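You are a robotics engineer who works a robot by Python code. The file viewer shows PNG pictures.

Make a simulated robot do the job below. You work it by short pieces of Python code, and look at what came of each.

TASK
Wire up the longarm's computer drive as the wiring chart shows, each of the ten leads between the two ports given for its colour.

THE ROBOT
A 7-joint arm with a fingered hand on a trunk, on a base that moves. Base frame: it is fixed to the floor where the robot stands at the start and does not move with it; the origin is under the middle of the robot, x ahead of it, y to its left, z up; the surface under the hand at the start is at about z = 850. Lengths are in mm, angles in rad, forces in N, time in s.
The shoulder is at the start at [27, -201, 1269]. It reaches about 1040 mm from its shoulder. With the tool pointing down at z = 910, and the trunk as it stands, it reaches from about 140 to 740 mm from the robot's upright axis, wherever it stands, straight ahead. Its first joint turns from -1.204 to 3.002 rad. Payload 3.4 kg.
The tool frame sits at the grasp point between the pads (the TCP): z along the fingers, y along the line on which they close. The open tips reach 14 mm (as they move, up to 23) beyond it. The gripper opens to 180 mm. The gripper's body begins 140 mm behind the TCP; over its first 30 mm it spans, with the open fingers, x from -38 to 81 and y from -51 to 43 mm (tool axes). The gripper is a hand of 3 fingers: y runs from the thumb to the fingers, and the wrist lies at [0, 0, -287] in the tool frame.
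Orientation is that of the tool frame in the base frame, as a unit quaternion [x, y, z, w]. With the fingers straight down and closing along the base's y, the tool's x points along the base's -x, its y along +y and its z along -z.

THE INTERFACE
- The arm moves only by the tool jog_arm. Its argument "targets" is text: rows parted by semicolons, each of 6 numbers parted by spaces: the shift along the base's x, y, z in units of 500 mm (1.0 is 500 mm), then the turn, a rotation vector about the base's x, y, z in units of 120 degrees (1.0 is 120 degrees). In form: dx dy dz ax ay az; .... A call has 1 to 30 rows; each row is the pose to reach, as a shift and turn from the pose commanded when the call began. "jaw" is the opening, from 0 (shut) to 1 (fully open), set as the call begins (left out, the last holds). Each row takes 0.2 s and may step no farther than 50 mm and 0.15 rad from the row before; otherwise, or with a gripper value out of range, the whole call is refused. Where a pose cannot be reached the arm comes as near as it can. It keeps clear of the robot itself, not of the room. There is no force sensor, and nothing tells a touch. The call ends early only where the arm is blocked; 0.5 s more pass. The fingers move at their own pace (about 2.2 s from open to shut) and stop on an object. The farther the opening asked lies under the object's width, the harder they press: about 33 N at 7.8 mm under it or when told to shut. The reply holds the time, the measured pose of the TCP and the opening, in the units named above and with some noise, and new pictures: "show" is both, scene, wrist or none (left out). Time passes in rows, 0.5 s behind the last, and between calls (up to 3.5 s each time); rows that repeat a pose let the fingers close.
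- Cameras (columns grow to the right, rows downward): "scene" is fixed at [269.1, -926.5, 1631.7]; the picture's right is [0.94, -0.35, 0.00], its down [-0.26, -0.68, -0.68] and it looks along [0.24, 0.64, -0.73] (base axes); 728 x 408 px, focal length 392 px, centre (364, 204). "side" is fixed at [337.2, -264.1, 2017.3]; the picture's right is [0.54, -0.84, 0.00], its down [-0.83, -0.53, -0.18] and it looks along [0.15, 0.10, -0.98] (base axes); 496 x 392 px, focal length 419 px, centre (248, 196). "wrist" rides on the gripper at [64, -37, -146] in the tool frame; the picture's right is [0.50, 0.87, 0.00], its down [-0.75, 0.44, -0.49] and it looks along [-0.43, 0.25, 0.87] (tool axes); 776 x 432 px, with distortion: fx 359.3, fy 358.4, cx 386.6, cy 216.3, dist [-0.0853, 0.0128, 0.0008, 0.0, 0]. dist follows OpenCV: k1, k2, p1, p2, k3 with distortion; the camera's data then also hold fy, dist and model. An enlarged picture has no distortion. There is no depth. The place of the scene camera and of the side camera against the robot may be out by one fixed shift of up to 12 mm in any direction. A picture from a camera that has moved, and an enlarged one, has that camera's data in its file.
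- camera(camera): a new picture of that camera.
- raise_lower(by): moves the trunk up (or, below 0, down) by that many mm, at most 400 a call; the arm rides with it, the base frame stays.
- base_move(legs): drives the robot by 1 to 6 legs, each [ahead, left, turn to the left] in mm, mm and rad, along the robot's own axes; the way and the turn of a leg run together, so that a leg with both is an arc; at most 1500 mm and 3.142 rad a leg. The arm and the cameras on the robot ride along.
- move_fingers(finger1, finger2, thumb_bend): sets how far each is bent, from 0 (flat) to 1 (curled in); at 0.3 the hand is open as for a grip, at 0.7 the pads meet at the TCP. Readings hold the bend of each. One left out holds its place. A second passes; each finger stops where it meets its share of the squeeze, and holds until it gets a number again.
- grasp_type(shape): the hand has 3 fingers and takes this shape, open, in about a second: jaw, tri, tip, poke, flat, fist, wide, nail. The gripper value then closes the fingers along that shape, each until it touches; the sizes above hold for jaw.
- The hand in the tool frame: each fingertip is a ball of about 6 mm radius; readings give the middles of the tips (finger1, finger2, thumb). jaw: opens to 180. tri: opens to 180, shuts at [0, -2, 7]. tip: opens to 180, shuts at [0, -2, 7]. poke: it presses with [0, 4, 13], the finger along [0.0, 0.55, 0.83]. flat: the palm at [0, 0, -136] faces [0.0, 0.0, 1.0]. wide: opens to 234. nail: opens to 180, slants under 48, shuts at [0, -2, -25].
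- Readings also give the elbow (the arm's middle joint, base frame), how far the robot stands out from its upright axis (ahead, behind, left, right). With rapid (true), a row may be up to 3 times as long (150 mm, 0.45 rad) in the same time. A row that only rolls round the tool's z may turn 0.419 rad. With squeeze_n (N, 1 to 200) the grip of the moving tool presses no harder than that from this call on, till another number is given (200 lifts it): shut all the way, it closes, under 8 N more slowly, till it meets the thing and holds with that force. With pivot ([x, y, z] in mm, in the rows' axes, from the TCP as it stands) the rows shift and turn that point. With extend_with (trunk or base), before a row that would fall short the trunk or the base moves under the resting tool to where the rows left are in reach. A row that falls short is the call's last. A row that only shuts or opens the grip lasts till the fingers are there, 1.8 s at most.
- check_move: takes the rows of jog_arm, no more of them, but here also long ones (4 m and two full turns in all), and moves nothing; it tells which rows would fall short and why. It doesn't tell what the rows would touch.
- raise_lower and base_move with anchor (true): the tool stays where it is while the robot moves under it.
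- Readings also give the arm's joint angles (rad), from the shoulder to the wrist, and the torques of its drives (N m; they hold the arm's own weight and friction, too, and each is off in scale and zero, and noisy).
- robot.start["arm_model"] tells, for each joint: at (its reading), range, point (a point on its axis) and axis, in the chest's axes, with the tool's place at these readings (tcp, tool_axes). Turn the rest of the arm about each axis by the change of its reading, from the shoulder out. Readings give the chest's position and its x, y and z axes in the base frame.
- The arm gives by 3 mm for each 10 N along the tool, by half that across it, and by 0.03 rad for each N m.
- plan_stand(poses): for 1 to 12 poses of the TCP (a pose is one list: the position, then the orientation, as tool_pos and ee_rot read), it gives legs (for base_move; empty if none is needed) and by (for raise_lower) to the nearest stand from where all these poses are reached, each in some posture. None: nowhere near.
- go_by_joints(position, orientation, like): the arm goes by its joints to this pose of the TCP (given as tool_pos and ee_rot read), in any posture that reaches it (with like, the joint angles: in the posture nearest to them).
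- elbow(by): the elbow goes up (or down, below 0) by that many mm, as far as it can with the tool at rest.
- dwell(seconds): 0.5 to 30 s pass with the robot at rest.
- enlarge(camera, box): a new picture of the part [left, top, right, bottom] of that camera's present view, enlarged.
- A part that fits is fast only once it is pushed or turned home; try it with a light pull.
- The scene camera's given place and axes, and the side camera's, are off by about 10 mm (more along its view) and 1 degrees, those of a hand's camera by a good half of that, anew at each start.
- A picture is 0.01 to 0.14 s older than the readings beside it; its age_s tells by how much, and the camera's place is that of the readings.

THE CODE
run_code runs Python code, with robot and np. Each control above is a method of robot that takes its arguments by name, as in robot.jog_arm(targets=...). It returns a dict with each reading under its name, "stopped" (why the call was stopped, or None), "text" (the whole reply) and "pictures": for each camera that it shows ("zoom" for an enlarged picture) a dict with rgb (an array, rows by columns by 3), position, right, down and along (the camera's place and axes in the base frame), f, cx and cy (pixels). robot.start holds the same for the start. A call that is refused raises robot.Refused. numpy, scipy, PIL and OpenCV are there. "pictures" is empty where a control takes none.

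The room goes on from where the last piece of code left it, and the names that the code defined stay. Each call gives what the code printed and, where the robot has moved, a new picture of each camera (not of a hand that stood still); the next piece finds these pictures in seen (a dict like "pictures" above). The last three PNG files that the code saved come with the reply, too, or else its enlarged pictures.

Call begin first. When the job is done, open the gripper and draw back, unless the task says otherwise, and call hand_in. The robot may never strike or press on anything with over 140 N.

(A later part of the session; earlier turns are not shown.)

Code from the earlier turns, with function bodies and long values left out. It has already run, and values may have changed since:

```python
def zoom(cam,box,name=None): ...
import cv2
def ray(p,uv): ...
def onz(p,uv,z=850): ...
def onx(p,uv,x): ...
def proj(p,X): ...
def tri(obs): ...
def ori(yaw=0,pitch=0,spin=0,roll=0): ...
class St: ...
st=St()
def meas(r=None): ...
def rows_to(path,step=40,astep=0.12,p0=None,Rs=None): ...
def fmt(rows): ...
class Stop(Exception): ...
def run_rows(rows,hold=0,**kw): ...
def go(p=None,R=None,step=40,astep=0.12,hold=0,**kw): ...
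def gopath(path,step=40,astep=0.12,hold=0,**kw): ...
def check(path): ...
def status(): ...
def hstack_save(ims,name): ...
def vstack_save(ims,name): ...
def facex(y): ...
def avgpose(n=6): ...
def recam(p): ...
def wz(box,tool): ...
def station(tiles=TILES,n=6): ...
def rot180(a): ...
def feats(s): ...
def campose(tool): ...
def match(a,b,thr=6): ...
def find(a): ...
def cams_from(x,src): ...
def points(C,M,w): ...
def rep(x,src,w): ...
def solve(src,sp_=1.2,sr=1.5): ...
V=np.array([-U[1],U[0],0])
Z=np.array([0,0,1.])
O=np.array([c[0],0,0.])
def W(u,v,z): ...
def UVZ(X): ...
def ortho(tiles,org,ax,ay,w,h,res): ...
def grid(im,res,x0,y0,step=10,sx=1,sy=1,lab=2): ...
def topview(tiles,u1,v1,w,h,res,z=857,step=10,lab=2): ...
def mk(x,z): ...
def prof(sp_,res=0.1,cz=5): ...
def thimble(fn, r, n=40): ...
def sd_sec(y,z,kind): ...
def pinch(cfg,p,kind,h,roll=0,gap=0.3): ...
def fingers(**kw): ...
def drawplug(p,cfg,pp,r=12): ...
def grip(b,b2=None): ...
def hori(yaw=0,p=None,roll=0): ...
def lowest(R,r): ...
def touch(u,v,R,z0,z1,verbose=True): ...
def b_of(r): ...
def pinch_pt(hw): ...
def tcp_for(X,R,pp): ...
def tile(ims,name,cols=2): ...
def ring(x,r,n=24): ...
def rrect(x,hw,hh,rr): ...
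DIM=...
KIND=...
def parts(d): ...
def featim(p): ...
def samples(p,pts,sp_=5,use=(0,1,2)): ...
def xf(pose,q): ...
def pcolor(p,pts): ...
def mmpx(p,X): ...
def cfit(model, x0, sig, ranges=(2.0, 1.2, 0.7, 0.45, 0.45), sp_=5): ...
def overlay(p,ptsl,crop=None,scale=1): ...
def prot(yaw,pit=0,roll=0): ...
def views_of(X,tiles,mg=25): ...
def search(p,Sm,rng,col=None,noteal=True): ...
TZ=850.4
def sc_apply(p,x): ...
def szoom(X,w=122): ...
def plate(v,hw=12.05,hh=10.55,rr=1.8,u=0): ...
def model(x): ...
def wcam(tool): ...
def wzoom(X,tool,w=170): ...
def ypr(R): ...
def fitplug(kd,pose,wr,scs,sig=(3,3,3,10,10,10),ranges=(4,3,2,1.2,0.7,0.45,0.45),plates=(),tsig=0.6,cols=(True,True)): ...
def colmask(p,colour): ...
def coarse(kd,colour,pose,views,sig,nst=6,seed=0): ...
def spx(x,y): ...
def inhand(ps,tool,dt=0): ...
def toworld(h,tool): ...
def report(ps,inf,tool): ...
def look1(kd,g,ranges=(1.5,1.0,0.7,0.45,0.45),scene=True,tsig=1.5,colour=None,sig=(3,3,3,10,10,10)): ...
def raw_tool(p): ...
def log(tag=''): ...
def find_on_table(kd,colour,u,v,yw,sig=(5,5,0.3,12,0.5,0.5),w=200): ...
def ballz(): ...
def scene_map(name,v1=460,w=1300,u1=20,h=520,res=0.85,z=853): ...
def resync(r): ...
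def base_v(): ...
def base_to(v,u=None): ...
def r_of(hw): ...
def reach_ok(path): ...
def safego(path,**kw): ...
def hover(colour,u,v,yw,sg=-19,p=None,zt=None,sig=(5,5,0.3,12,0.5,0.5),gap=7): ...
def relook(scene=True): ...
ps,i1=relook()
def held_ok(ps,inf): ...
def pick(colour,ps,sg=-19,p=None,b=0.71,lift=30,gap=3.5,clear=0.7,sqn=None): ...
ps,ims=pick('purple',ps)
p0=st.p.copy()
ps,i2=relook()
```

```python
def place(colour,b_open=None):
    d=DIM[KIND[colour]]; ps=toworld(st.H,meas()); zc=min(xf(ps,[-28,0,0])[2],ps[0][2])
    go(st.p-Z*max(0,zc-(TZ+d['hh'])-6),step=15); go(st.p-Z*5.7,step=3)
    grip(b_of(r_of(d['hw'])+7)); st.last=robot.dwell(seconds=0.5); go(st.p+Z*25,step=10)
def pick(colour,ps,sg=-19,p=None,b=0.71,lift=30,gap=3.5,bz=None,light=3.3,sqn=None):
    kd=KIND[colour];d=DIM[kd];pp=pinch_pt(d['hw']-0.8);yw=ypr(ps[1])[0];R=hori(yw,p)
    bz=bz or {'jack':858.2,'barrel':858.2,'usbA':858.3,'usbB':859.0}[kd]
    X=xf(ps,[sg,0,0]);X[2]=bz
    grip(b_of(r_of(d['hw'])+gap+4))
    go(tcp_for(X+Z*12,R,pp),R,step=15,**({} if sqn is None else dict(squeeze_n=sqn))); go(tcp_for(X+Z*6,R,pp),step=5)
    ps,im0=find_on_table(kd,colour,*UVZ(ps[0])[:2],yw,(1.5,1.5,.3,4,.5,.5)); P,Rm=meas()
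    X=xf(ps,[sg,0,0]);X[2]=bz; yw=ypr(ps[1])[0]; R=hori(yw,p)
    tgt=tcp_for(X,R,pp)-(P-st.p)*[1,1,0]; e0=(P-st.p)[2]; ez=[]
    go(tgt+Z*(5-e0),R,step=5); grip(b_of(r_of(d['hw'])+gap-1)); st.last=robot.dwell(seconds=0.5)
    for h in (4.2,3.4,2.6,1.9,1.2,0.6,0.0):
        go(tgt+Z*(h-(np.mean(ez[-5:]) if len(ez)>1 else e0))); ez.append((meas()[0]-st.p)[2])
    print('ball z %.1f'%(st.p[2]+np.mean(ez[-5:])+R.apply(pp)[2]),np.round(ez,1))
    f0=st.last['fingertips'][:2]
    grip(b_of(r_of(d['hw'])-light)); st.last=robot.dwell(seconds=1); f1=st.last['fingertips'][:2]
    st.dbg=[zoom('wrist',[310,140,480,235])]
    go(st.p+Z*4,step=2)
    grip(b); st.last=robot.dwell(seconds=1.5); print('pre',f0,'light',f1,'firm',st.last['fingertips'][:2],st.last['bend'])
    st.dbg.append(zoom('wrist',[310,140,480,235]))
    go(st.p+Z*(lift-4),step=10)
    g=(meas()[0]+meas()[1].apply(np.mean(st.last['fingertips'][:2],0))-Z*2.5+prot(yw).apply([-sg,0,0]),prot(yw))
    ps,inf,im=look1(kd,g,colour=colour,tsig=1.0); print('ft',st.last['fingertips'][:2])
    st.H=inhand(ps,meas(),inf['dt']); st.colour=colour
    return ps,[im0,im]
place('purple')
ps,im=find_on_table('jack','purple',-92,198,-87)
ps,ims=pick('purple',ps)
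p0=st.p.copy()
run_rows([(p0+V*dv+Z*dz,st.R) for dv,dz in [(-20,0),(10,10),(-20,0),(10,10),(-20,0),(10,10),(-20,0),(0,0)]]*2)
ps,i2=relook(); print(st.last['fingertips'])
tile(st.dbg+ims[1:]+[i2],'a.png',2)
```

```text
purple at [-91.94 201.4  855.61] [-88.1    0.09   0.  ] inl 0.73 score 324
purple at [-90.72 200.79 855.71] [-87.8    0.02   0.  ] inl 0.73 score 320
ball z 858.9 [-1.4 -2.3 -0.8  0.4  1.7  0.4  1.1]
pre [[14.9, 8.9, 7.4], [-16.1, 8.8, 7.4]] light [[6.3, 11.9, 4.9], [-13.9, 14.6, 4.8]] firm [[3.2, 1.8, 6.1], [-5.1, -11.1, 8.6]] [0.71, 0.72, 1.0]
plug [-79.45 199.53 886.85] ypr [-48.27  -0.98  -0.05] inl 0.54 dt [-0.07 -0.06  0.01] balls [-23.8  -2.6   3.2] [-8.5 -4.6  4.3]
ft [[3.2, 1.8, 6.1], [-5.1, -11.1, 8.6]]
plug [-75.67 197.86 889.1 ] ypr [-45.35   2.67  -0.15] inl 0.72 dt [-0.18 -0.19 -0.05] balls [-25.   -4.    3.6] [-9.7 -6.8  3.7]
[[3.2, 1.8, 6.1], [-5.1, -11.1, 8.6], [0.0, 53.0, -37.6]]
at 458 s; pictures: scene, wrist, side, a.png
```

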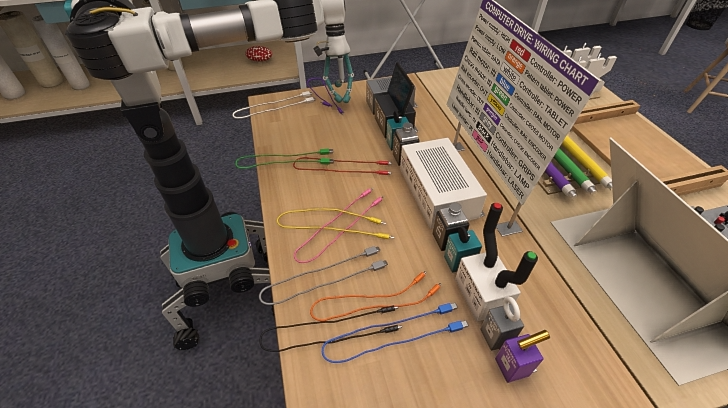

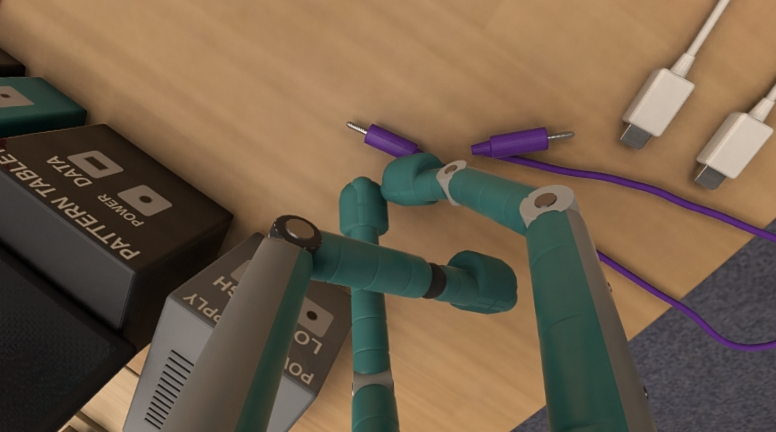

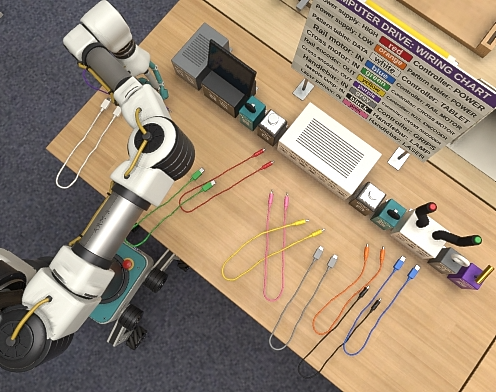

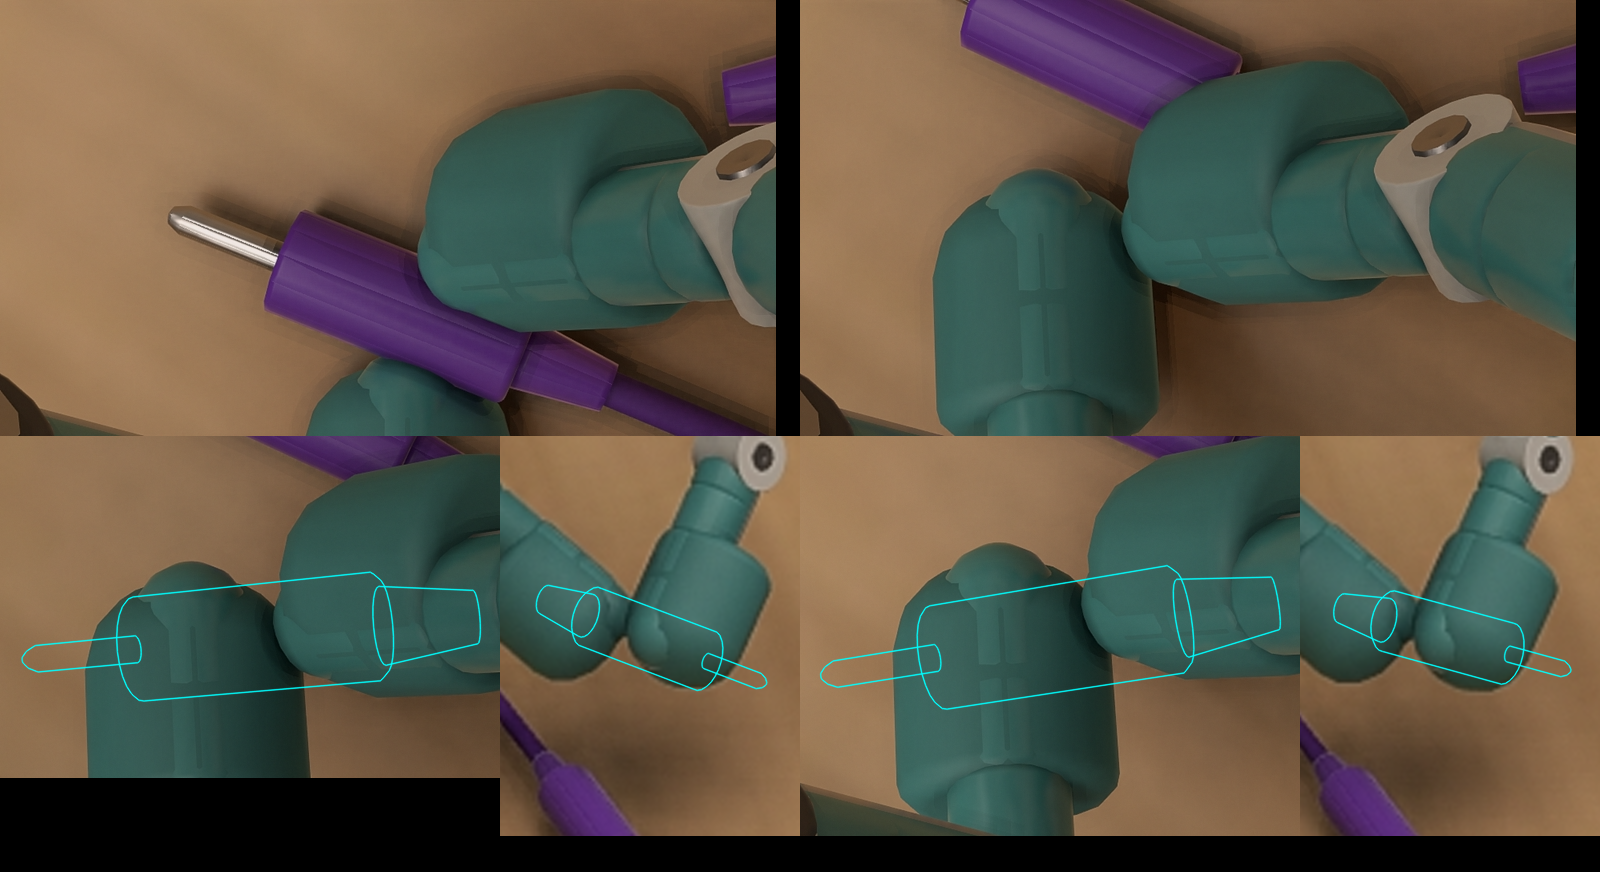

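```python
grip(b_of(24)); log('open')
R=hori(-85); pp=pinch_pt(5.0)
safego([(tcp_for(W(-120,120,885),R,pp),R)])
for bz in (862,860.5,859.5,858.7,858,857.3,856.6):
    go(tcp_for(W(-120,120,bz+8),R,pp),step=10); grip(b_of(21)); grip(b_of(15.9)); st.last=robot.dwell(seconds=0.5); e=[]
    for h in (5,4,3,2,1,0):
        go(tcp_for(W(-120,120,bz+h),R,pp)); e.append((meas()[0]-st.p)[2])
    f0=st.last['fingertips'][:2]; grip(b_of(10.1)); f1=st.last['fingertips'][:2]; st.last=robot.dwell(seconds=1)
    print(bz,np.round(e,1),'pre',f0,'->',f1,st.last['fingertips'][:2],UVZ(meas()[0]-st.p+O))
go(st.p+Z*30)
```

```text
open t 458.4 err [0.68 1.39 0.99] [-0.05  0.43 -0.26] ft [[21.0, 12.3, 7.4], [-20.9, 11.6, 7.0]] [0.62, 0.62] tq [25.06, 0.5, 10.07, -0.67, -0.87, -0.17]
862 [-1.6 -0.1 -0.9 -0.  -0.9  0.2] pre [[16.0, 9.5, 7.2], [-15.2, 8.5, 6.7]] -> [[10.8, 5.5, 6.1], [-10.2, 5.7, 6.1]] [[10.8, 5.5, 6.1], [-10.2, 5.7, 6.1]] [0.99 2.48 0.1 ]
860.5 [ 0.7 -0.4 -0.3 -0.2 -0.8 -0. ] pre [[14.7, 8.6, 7.3], [-14.6, 9.3, 6.8]] -> [[9.3, 6.2, 7.3], [-8.7, 5.1, 6.6]] [[9.3, 6.2, 7.3], [-8.7, 5.1, 6.6]] [ 1.53  3.04 -0.  ]
859.5 [ 0.2  0.1  0.7 -0.  -0.7 -0.2] pre [[15.8, 9.1, 7.0], [-14.7, 9.3, 8.6]] -> [[10.5, 5.6, 7.0], [-9.0, 5.0, 7.5]] [[10.5, 5.6, 7.0], [-9.0, 5.0, 7.5]] [ 0.62  5.16 -0.4 ]
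858.7 [-1.2 -1.2 -1.3 -0.2  0.7 -0.4] pre [[15.3, 8.8, 6.7], [-14.7, 8.6, 6.9]] -> [[8.8, 4.6, 7.0], [-8.7, 4.7, 7.0]] [[8.8, 4.6, 7.0], [-8.7, 4.7, 7.0]] [ 1.68  3.56 -0.7 ]
858 [ 0.4  0.9  0.9 -0.2 -0.1  0.4] pre [[16.0, 8.9, 6.8], [-14.8, 7.7, 7.0]] -> [[9.1, 5.0, 7.5], [-9.3, 4.8, 7.1]] [[9.6, 5.6, 7.0], [-9.9, 6.0, 6.8]] [ 0.63  3.05 -0.3 ]
857.3 [-0.2 -1.7 -0.8 -1.2 -0.3  0.7] pre [[14.9, 7.6, 6.9], [-14.7, 7.5, 7.2]] -> [[11.3, 6.5, 7.0], [-14.1, 7.1, 6.9]] [[7.2, 4.9, 7.2], [-6.4, 4.9, 5.9]] [ 1.42  3.13 -1.2 ]
856.6 [-1.5 -1.2 -0.5 -0.5  1.5  2.4] pre [[14.7, 3.7, 8.4], [-16.2, 8.4, 9.0]] -> [[11.2, 8.2, 6.3], [-9.0, 4.9, 7.0]] [[13.7, 8.4, 6.0], [-7.1, 4.9, 6.5]] [1.35 3.83 1.4 ]
at 519 s; pictures: scene, wrist, side
```

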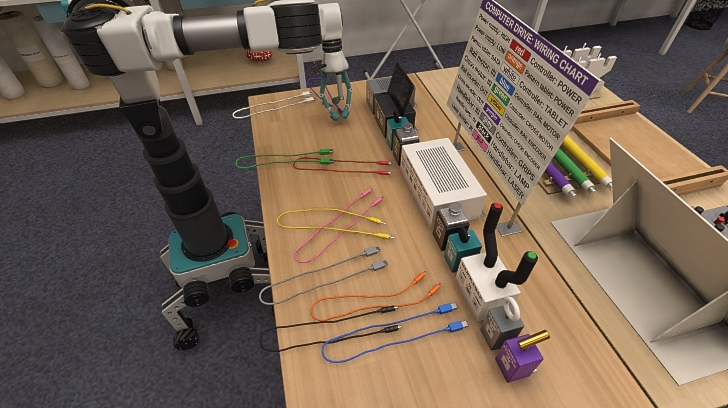

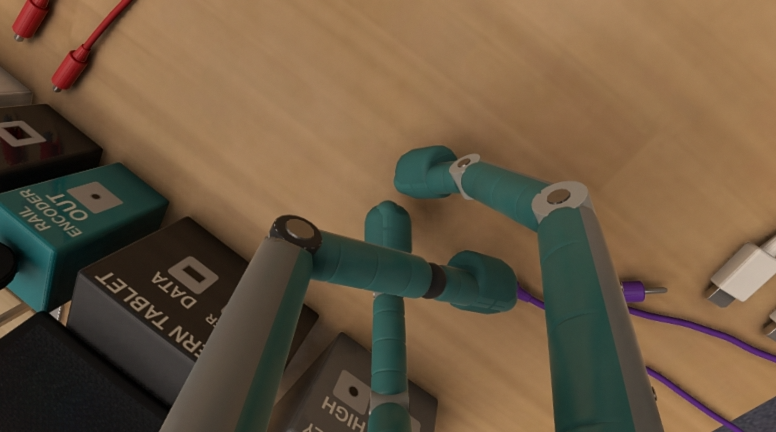

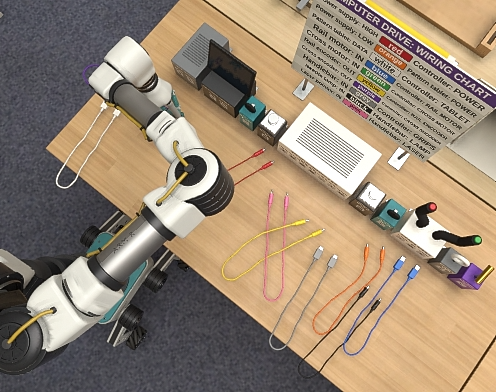

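```python
def plug_frac(colour,ps):
    tool=meas(); w=wzoom(xf(ps,[-10,0,0]),tool); featim(w); m=np.zeros(w['rgb'].shape[:2],np.uint8)
    cv2.fillConvexPoly(m,cv2.convexHull(proj(w,xf(ps,parts(DIM[KIND[colour]])[0])).astype(np.int32)),1); m=(m>0)&(w['teal']<.5)
    return float(colmask(w,colour)[m].mean()) if m.sum()>500 else 0.
def pick(colour,ps,sg=-19,p=None,b=None,lift=30,gap=3.5,bz=None,light=4.2,sqn=None,firm=9.2):
    kd=KIND[colour];d=DIM[kd];pp=pinch_pt(d['hw']-0.8);yw=ypr(ps[1])[0];R=hori(yw,p)
    bz=bz or {'jack':859.1,'barrel':859.1,'usbA':859.0,'usbB':859.6}[kd]
    b=b or b_of(r_of(d['hw'])-firm)
    X=xf(ps,[sg,0,0]);X[2]=bz
    grip(b_of(r_of(d['hw'])+gap+4))
    go(tcp_for(X+Z*16,R,pp),R,step=15,**({} if sqn is None else dict(squeeze_n=sqn))); go(tcp_for(X+Z*10,R,pp),step=5)
    ps,im0=find_on_table(kd,colour,*UVZ(ps[0])[:2],yw,(1.5,1.5,.3,4,.5,.5)); P,Rm=meas()
    X=xf(ps,[sg,0,0]);X[2]=bz; yw=ypr(ps[1])[0]; R=hori(yw,p)
    tgt=tcp_for(X,R,pp)-(P-st.p)*[1,1,0]; ez=[]
    go(tgt+Z*9,R,step=5); grip(b_of(r_of(d['hw'])+gap-1))
    for h in (8,7.2,6.4,5.6,4.8,4,3.2):
        go(tgt+Z*h); ez.append((meas()[0]-st.p)[2])
    e=np.mean(ez[1:]); go(tgt-Z*e,step=1)
    f0=st.last['fingertips'][:2]
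    grip(b_of(r_of(d['hw'])-light)); st.last=robot.dwell(seconds=1); f1=st.last['fingertips'][:2]
    st.dbg=[zoom('wrist',[310,140,480,235])]
    go(st.p+Z*4,step=2)
    grip(b); st.last=robot.dwell(seconds=1.5); print('ez %.1f'%e,'pre',f0,'light',f1,'firm',st.last['fingertips'][:2],st.last['bend'][:2])
    st.dbg.append(zoom('wrist',[310,140,480,235]))
    go(st.p+Z*(lift-4),step=10)
    g=(meas()[0]+meas()[1].apply(np.mean(st.last['fingertips'][:2],0))-Z*3+prot(yw).apply([-sg,0,0]),prot(yw))
    ps,inf,im=look1(kd,g,colour=colour,tsig=1.0); fr=plug_frac(colour,ps); print('ft',st.last['fingertips'][:2],'colour frac %.2f'%fr)
    st.H=inhand(ps,meas(),inf['dt']); st.colour=colour; st.frac=fr
    return ps,[im0,im]
ps,im=hover('purple',-100,190,-80,sig=(12,12,.3,15,.5,.5))
ps,ims=pick('purple',ps)
p0=st.p.copy()
run_rows([(p0+V*dv+Z*dz,st.R) for dv,dz in [(-20,0),(10,10),(-20,0),(10,10),(-20,0),(10,10),(-20,0),(0,0)]]*2)
ps,i2=relook(); print(st.last['fingertips'])
tile(st.dbg+ims[1:]+[i2],'a.png',2)
```

```text
purple at [-102.94  184.82  855.69] [-79.95  -0.24   0.01] inl 0.65 score 302
purple at [-103.58  186.4   856.23] [-80.26  -0.09  -0.  ] inl 0.74 score 320
ez -0.1 pre [[15.5, 9.0, 6.8], [-14.7, 8.5, 7.0]] light [[13.6, 14.1, 4.2], [-4.4, 4.9, 5.5]] firm [[3.9, -16.9, 7.8], [-3.3, 1.6, 5.3]] [0.73, 0.71]
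plug [-105.23  163.62  890.91] ypr [-82.94   1.59   0.03] inl 0.66 dt [1.46 0.26 0.82] balls [-17.4   2.3   5.2] [-36.3   8.7   3.3]
ft [[3.9, -16.9, 7.8], [-3.3, 1.6, 5.3]] colour frac 0.60
plug [-105.04  163.49  885.64] ypr [-79.77  -3.08  -0.06] inl 0.37 dt [0.19 0.36 0.93] balls [-16.5   2.6   7.7] [-34.8   9.9   4.3]
[[3.9, -16.9, 7.8], [-3.3, 1.6, 5.3], [0.0, 53.0, -37.6]]
at 541 s; pictures: scene, wrist, side, a.png
```

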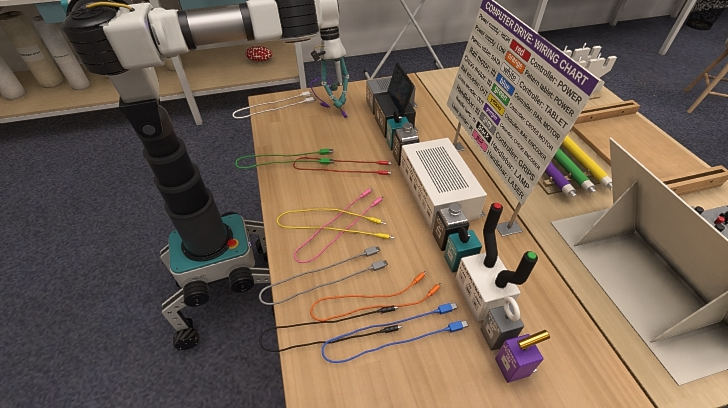

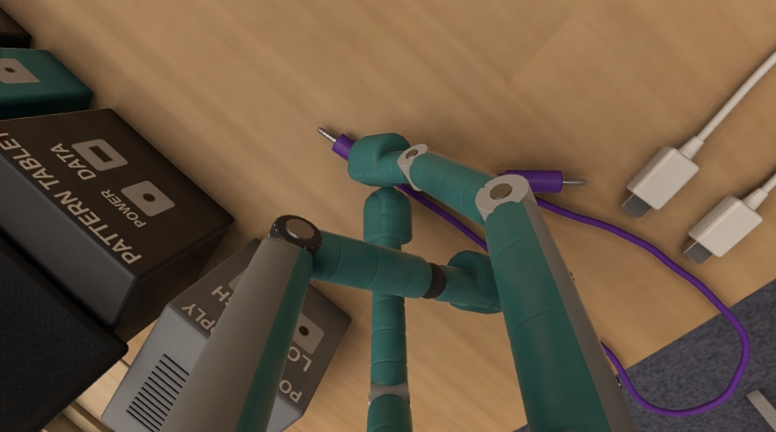

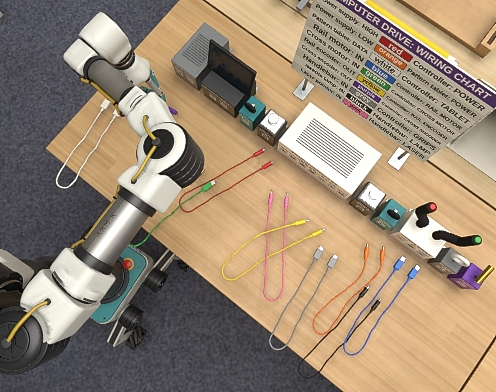

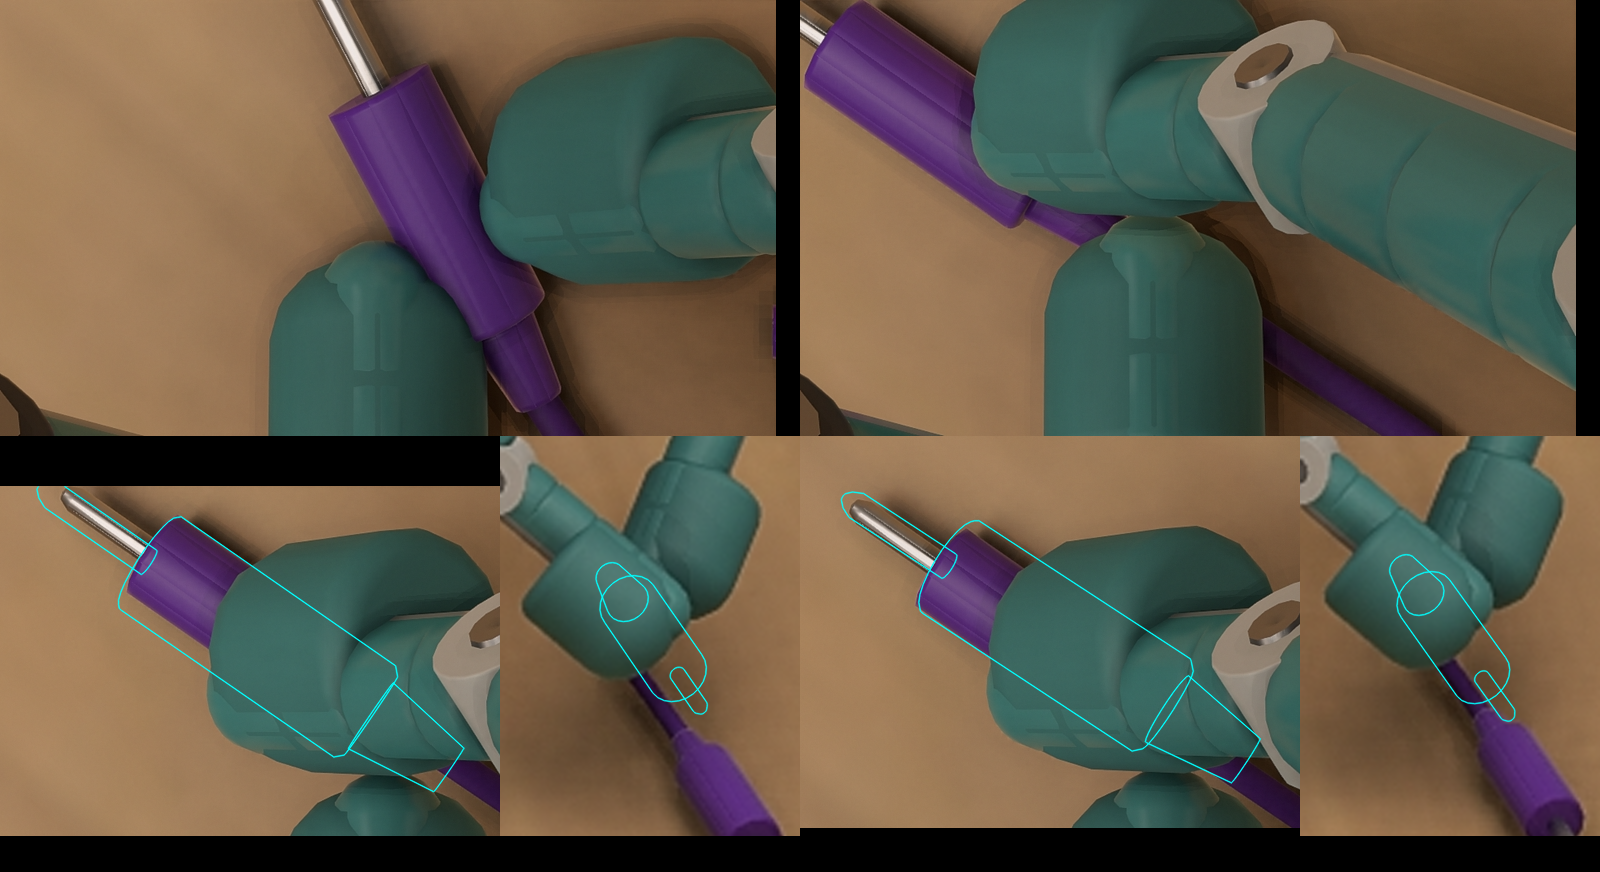

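```python
go(st.p+Z*15)
for k in range(2): st.last=robot.dwell(seconds=1); print(st.last['fingertips'],st.last['bend'],st.last['width'])
ims=[]
for b in (0.69,0.70,0.71,0.72,0.74):
    grip(0.62); r=grip(b); f=r['fingertips'][:2]; st.last=robot.dwell(seconds=1.5); print(b,f,st.last['fingertips'][:2],st.last['bend'])
    if b in (0.70,0.72): ims.append(zoom('wrist',[310,130,480,225]))
grip(0.62)
for b in (0.69,0.72,0.76):
    r=grip(b,0.55); st.last=robot.dwell(seconds=1.0); print('f1 only',b,st.last['fingertips'][:2],st.last['bend'])
grip(0.62); tile(ims,'a.png')
```

```text
[[3.9, -16.9, 7.8], [-3.3, 1.6, 5.3], [0.0, 53.0, -37.6]] [0.73, 0.71, 1.0] 68.5
[[3.9, -16.9, 7.8], [-3.3, 1.6, 5.3], [0.0, 53.0, -37.6]] [0.73, 0.71, 1.0] 68.5
0.69 [[7.7, 3.7, 7.3], [-7.7, 3.9, 7.1]] [[7.7, 3.7, 7.3], [-7.7, 3.9, 7.1]] [0.69, 0.69, 1.0]
0.7 [[5.8, 3.6, 8.2], [-6.1, 4.0, 8.4]] [[5.8, 3.6, 8.2], [-6.1, 4.0, 8.4]] [0.7, 0.7, 1.0]
0.71 [[4.9, 2.0, 5.8], [-5.1, 2.2, 5.4]] [[4.9, 2.0, 5.8], [-5.1, 2.2, 5.4]] [0.7, 0.7, 1.0]
0.72 [[4.7, 1.2, 5.7], [-5.4, 0.7, 5.5]] [[4.7, 1.2, 5.7], [-5.4, 0.7, 5.5]] [0.71, 0.71, 1.0]
0.74 [[3.8, -1.8, 2.7], [-3.7, 0.0, 3.5]] [[3.8, -1.8, 2.7], [-3.7, 0.0, 3.5]] [0.72, 0.71, 1.0]
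f1 only 0.69 [[7.3, 4.1, 7.1], [-35.3, 20.1, 7.1]] [0.69, 0.55, 1.0]
f1 only 0.72 [[0.2, 0.1, 3.5], [-35.3, 20.1, 7.1]] [0.72, 0.55, 1.0]
f1 only 0.76 [[-9.4, -5.2, -3.8], [-35.3, 20.1, 7.1]] [0.76, 0.55, 1.0]
at 568 s; pictures: scene, wrist, side, a.png
```

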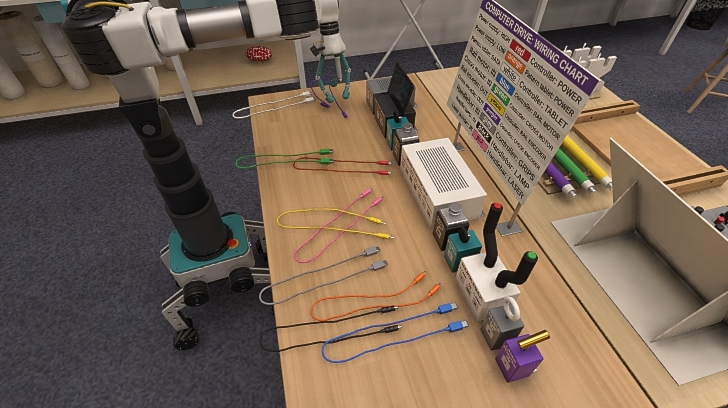

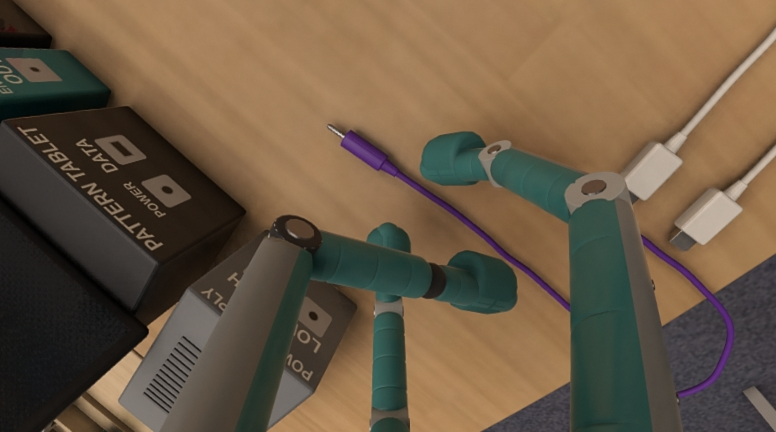

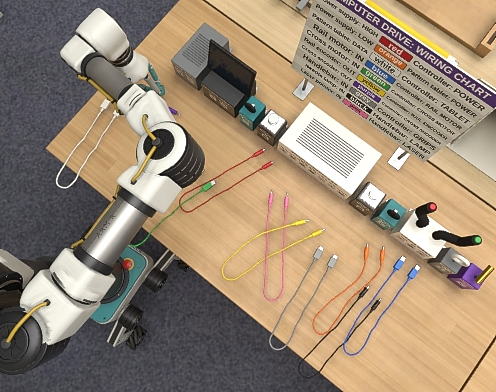

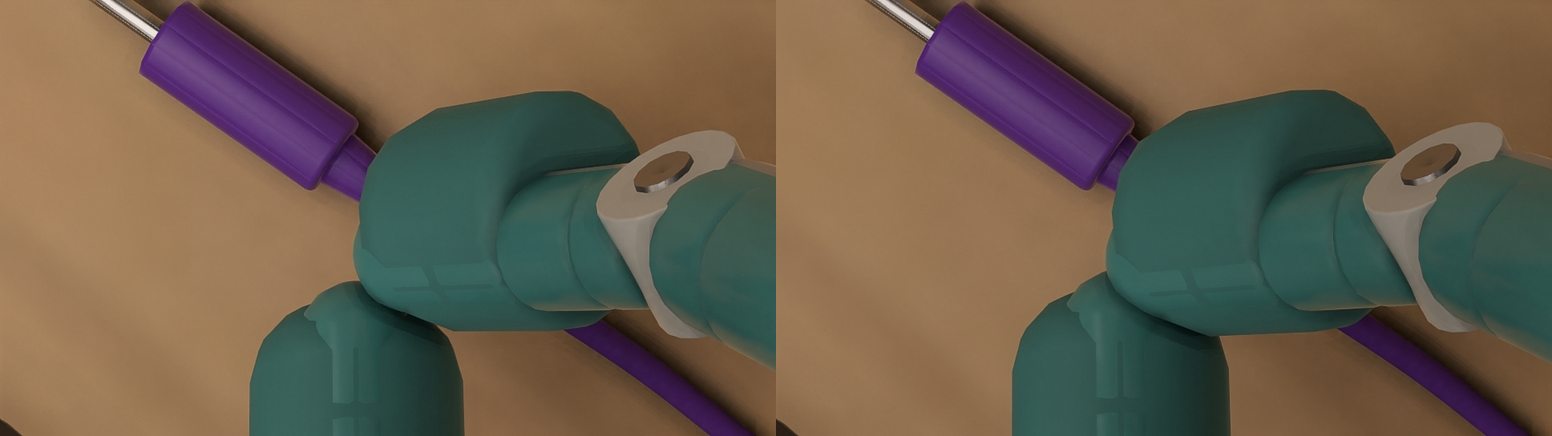

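```python
def pick(colour,ps,sg=-19,p=None,b=None,lift=30,gap=3.0,bz=None,sqn=12,firm=10):
    kd=KIND[colour];d=DIM[kd];pp=pinch_pt(d['hw']-1.2);yw=ypr(ps[1])[0];R=hori(yw,p)
    bz=bz or 859.8
    b=b or b_of(r_of(d['hw'])-firm)
    X=xf(ps,[sg,0,0]);X[2]=bz
    grip(b_of(r_of(d['hw'])+gap+4))
    go(tcp_for(X+Z*16,R,pp),R,step=15,squeeze_n=sqn); go(tcp_for(X+Z*10,R,pp),step=5)
    ps,im0=find_on_table(kd,colour,*UVZ(ps[0])[:2],yw,(1.5,1.5,.3,4,.5,.5)); P,Rm=meas()
    X=xf(ps,[sg,0,0]);X[2]=bz; yw=ypr(ps[1])[0]; R=hori(yw,p)
    tgt=tcp_for(X,R,pp)-(P-st.p)*[1,1,0]; ez=[]
    go(tgt+Z*9,R,step=5); grip(b_of(r_of(d['hw'])+gap-1))
    for h in (8,7.2,6.4,5.6,4.8,4,3.2):
        go(tgt+Z*h); ez.append((meas()[0]-st.p)[2])
    e=np.mean(ez[1:]); go(tgt-Z*e,step=1)
    st.dbg=[zoom('wrist',[310,140,480,235])]
    grip(b); f0=st.last['fingertips'][:2]; st.last=robot.dwell(seconds=1.5); f1=st.last['fingertips'][:2]
    st.dbg.append(zoom('wrist',[310,140,480,235]))
    go(st.p+Z*6,step=3); go(st.p+Z*(lift-6),step=10)
    g=(meas()[0]+meas()[1].apply(np.mean(st.last['fingertips'][:2],0))-Z*3+prot(yw).apply([-sg,0,0]),prot(yw))
    ps,inf,im=look1(kd,g,colour=colour,tsig=1.0); fr=plug_frac(colour,ps); print('ez %.1f'%e,'closed',f0,f1,'lifted',st.last['fingertips'][:2],'colour frac %.2f'%fr)
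    st.H=inhand(ps,meas(),inf['dt']); st.colour=colour; st.frac=fr
    return ps,[im0,im]
def shake():
    p0=st.p.copy(); run_rows([(p0+V*dv+Z*dz,st.R) for dv,dz in [(-20,0),(10,10),(-20,0),(10,10),(-20,0),(10,10),(-20,0),(0,0)]]*2)
ps,im=hover('purple',-110,150,-83,sig=(12,12,.3,15,.5,.5)); out=[]
for sqn in (8,16):
    ps,ims=pick('purple',ps,sqn=sqn); out+=[st.dbg[1],ims[1]]
    if st.frac<0.9: break
    shake(); ps,i2=relook(); print('after shake',st.last['fingertips'][:2])
    if sqn==16: break
    place('purple'); ps,im=find_on_table('jack','purple',*UVZ(ps[0])[:2],ypr(ps[1])[0])
tile(out,'a.png',2)
```

```text
purple at [-94.64 156.53 856.1 ] [-82.61  -0.1   -0.  ] inl 0.77 score 293
purple at [-95.14 156.64 855.77] [-82.71   0.1    0.  ] inl 0.82 score 313
plug [-92.25 156.8  880.78] ypr [-79.02   0.24  -0.  ] inl 0.71 dt [ 0.49 -0.    0.53] balls [-20.8  -9.8   7.7] [-20.8   8.    7.7]
ez 0.2 closed [[11.4, 4.0, 6.6], [-9.1, 3.8, 7.9]] [[10.8, 5.0, 7.1], [-8.3, 5.1, 6.3]] lifted [[11.5, 4.4, 7.7], [-6.3, 5.5, 7.3]] colour frac 0.89
at 582 s; pictures: scene, wrist, side, a.png
```

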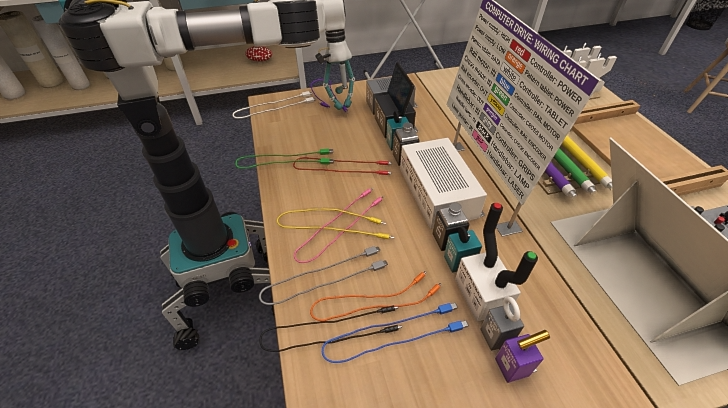

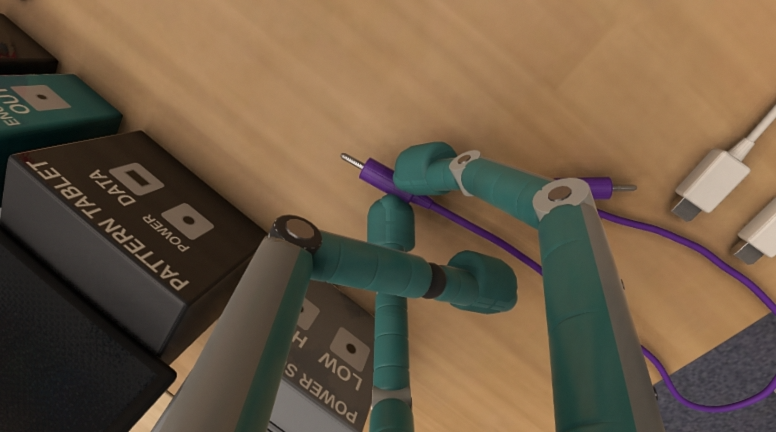

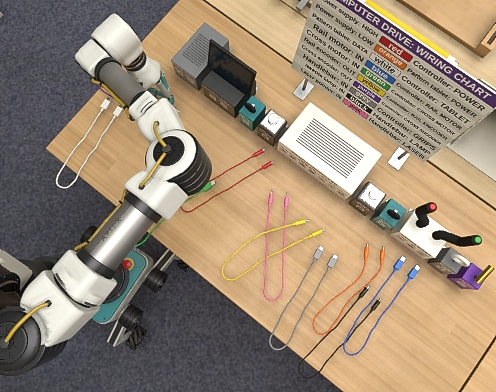

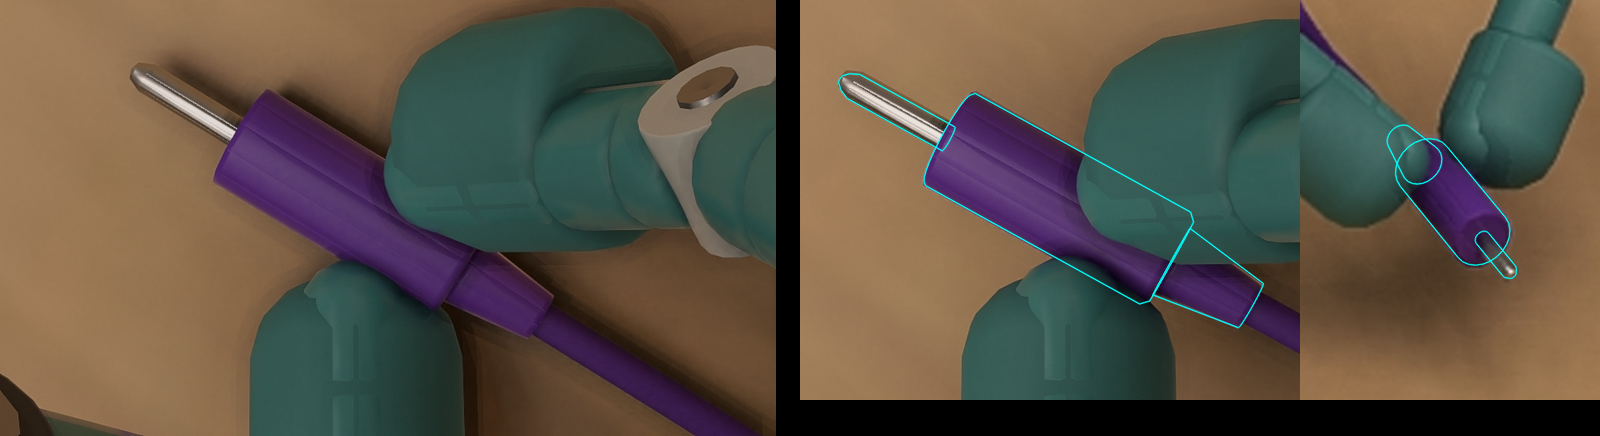

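```python
shake(); ps,i2=relook(); print('after shake',st.last['fingertips'][:2]); out=[i2]
for sqn,bz in ((16,862.0),(30,862.0)):
    place('purple'); ps,im=find_on_table('jack','purple',*UVZ(ps[0])[:2],ypr(ps[1])[0])
    ps,ims=pick('purple',ps,sqn=sqn,bz=bz); out+=[ims[1]]
    if st.frac<0.75: break
    shake(); shake(); ps,i2=relook(); print('after shake',st.last['fingertips'][:2])
out.append(i2)
tile(out,'a.png',2)
```

```text
plug [-92.82 155.44 881.8 ] ypr [-78.19   0.08  -0.12] inl 0.72 dt [-0.02  0.02  0.02] balls [-20.5  -8.7   8.5] [-20.6   8.    8.3]
after shake [[10.3, 4.0, 7.5], [-6.3, 5.5, 7.3]]
purple at [-96.88 155.38 855.47] [-80.02  -0.22   0.  ] inl 0.65 score 301
purple at [-96.86 155.31 855.5 ] [-80.39   0.09  -0.  ] inl 0.79 score 310
plug [-98.45 151.67 884.77] ypr [-88.14  -0.25  -0.  ] inl 0.87 dt [ 1.18 -0.59 -0.02] balls [-18.4  -9.2   7.9] [-17.9   7.5   8.8]
ez -0.5 closed [[8.2, 4.0, 8.3], [-8.4, 2.8, 8.0]] [[8.2, 4.0, 8.3], [-8.4, 2.8, 8.0]] lifted [[8.7, 6.2, 8.4], [-7.8, 3.3, 8.1]] colour frac 0.84
plug [-97.85 153.35 881.44] ypr [-92.92  -0.16  -0.03] inl 0.83 dt [ 1.89 -0.08  0.35] balls [-18.1  -8.9   8.8] [-18.1   7.6   8.8]
after shake [[8.4, 6.7, 7.3], [-7.8, 3.3, 8.1]]
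purple at [-98.93 156.73 855.45] [-91.9    0.15  -0.  ] inl 0.73 score 317
purple at [-99.73 157.02 856.04] [-91.85  -0.03  -0.  ] inl 0.83 score 314
plug [-97.62 154.07 893.53] ypr [-97.04   5.19   0.02] inl 0.59 dt [-0.38 -0.1  -0.25] balls [-16.7  -9.7   3.6] [-14.7  -0.    5.1]
ez -1.0 closed [[8.3, 1.3, 8.0], [-7.8, 0.6, 7.9]] [[7.7, 1.9, 7.8], [-8.4, 2.1, 8.9]] lifted [[6.0, 2.9, 6.0], [-3.5, -0.1, 5.1]] colour frac 0.68
at 629 s; pictures: scene, wrist, side, a.png
```

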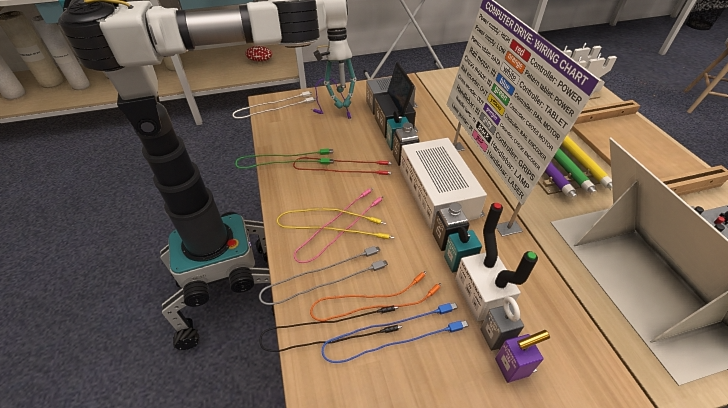

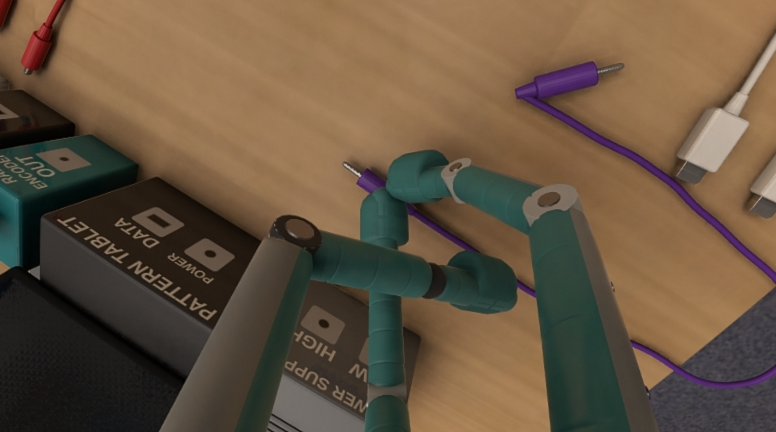

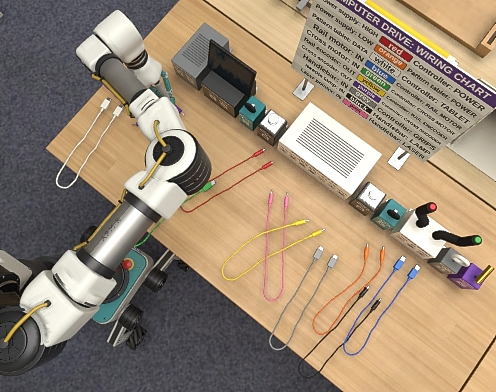

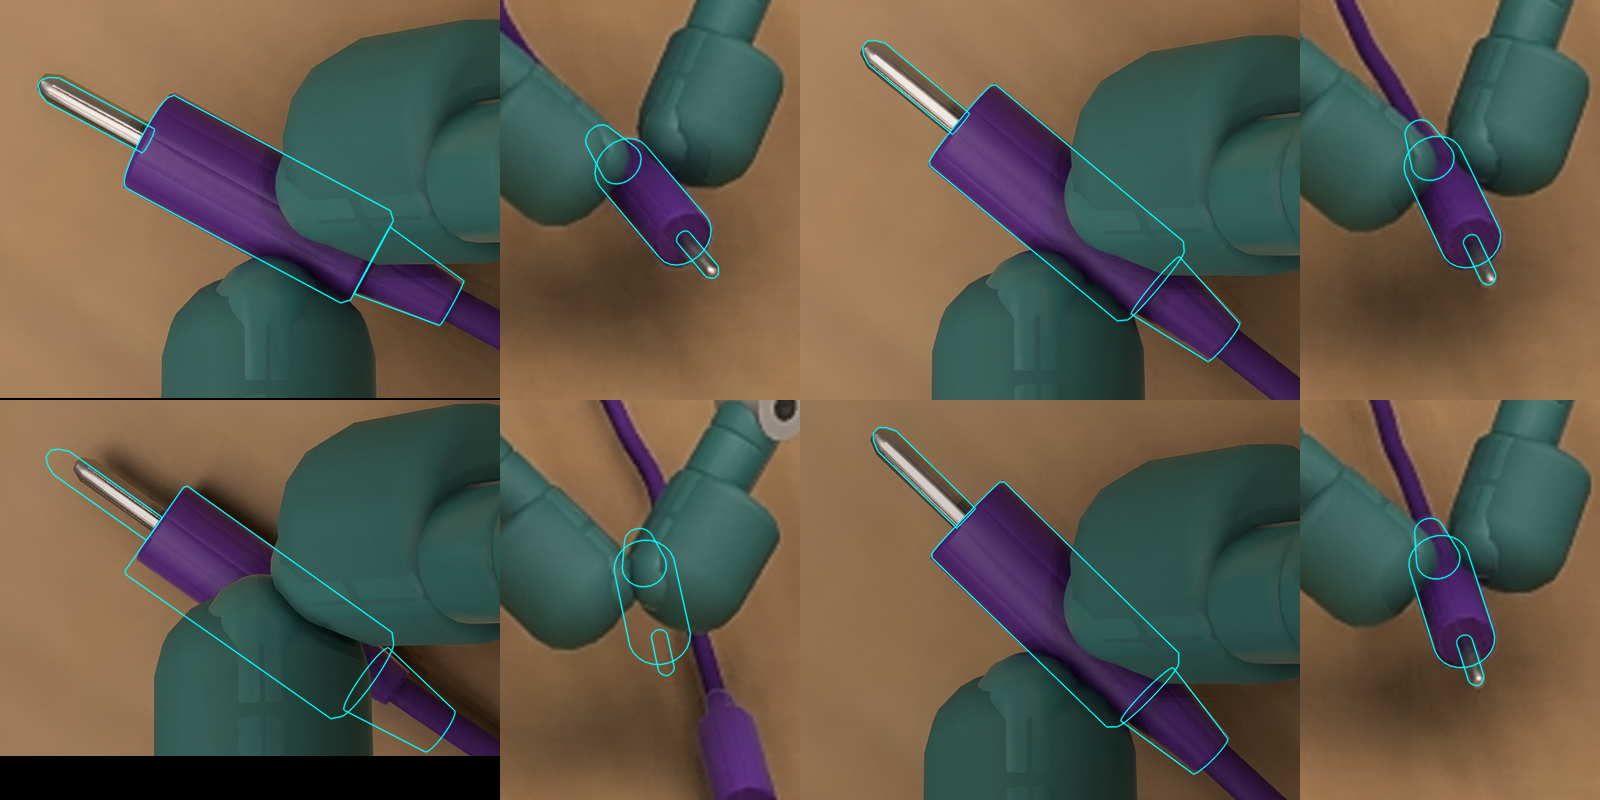

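```python
out=[]
ps,im=hover('purple',-100,152,-92,sig=(10,10,.3,15,.5,.5))
for k in range(2):
    ps,ims=pick('purple',ps,sqn=200,bz=859.8,b=0.71); out+=[ims[1]]
    if st.frac<0.75: break
    shake(); ps,i2=relook(); print('after shake',st.last['fingertips'][:2]); out.append(i2)
    if k==1: break
    place('purple'); ps,im=find_on_table('jack','purple',*UVZ(ps[0])[:2],ypr(ps[1])[0])
tile(out,'a.png',2)
```

```text
purple at [-84.33 150.01 856.39] [-94.88  -0.12  -0.  ] inl 0.80 score 304
purple at [-83.84 149.27 856.44] [-94.8   -0.12  -0.  ] inl 0.83 score 314
plug [-83.91 146.63 882.7 ] ypr [-94.99  -0.13   0.01] inl 0.88 dt [ 0.77 -0.57 -0.3 ] balls [-19.8  -9.1   7.5] [-20.    7.5   6.5]
ez 0.8 closed [[8.2, 2.5, 8.0], [-7.6, 3.0, 8.0]] [[8.2, 2.5, 8.0], [-7.6, 3.0, 8.0]] lifted [[8.2, 4.0, 7.5], [-8.5, 4.4, 8.3]] colour frac 0.88
plug [-85.75 146.58 882.6 ] ypr [-94.88  -0.43   0.01] inl 0.87 dt [1.54 0.   0.41] balls [-19.8  -9.1   7.5] [-20.    7.6   6.6]
after shake [[8.2, 4.0, 7.5], [-8.5, 4.4, 8.3]]
purple at [-84.86 148.47 855.71] [-93.92  -0.07   0.  ] inl 0.83 score 328
purple at [-85.73 149.79 855.91] [-93.95   0.15   0.  ] inl 0.82 score 305
plug [-83.19 147.68 883.51] ypr [-95.43   0.03   0.  ] inl 0.81 dt [0.55 0.18 0.72] balls [-16.9  -8.2   6.6] [-18.4   6.3   6.7]
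ez -0.1 closed [[7.8, 1.4, 6.6], [-8.1, 2.2, 6.7]] [[7.2, 2.5, 6.7], [-8.1, 2.2, 6.7]] lifted [[6.7, 2.4, 8.3], [-7.8, 3.5, 7.8]] colour frac 0.89
plug [-84.76 146.87 880.21] ypr [-96.18  -0.03   0.02] inl 0.83 dt [0.52 0.36 0.61] balls [-16.7  -8.2   6.7] [-18.5   6.2   6.8]
after shake [[6.7, 2.4, 8.3], [-7.8, 3.5, 7.8]]
at 669 s; pictures: scene, wrist, side, a.png
```

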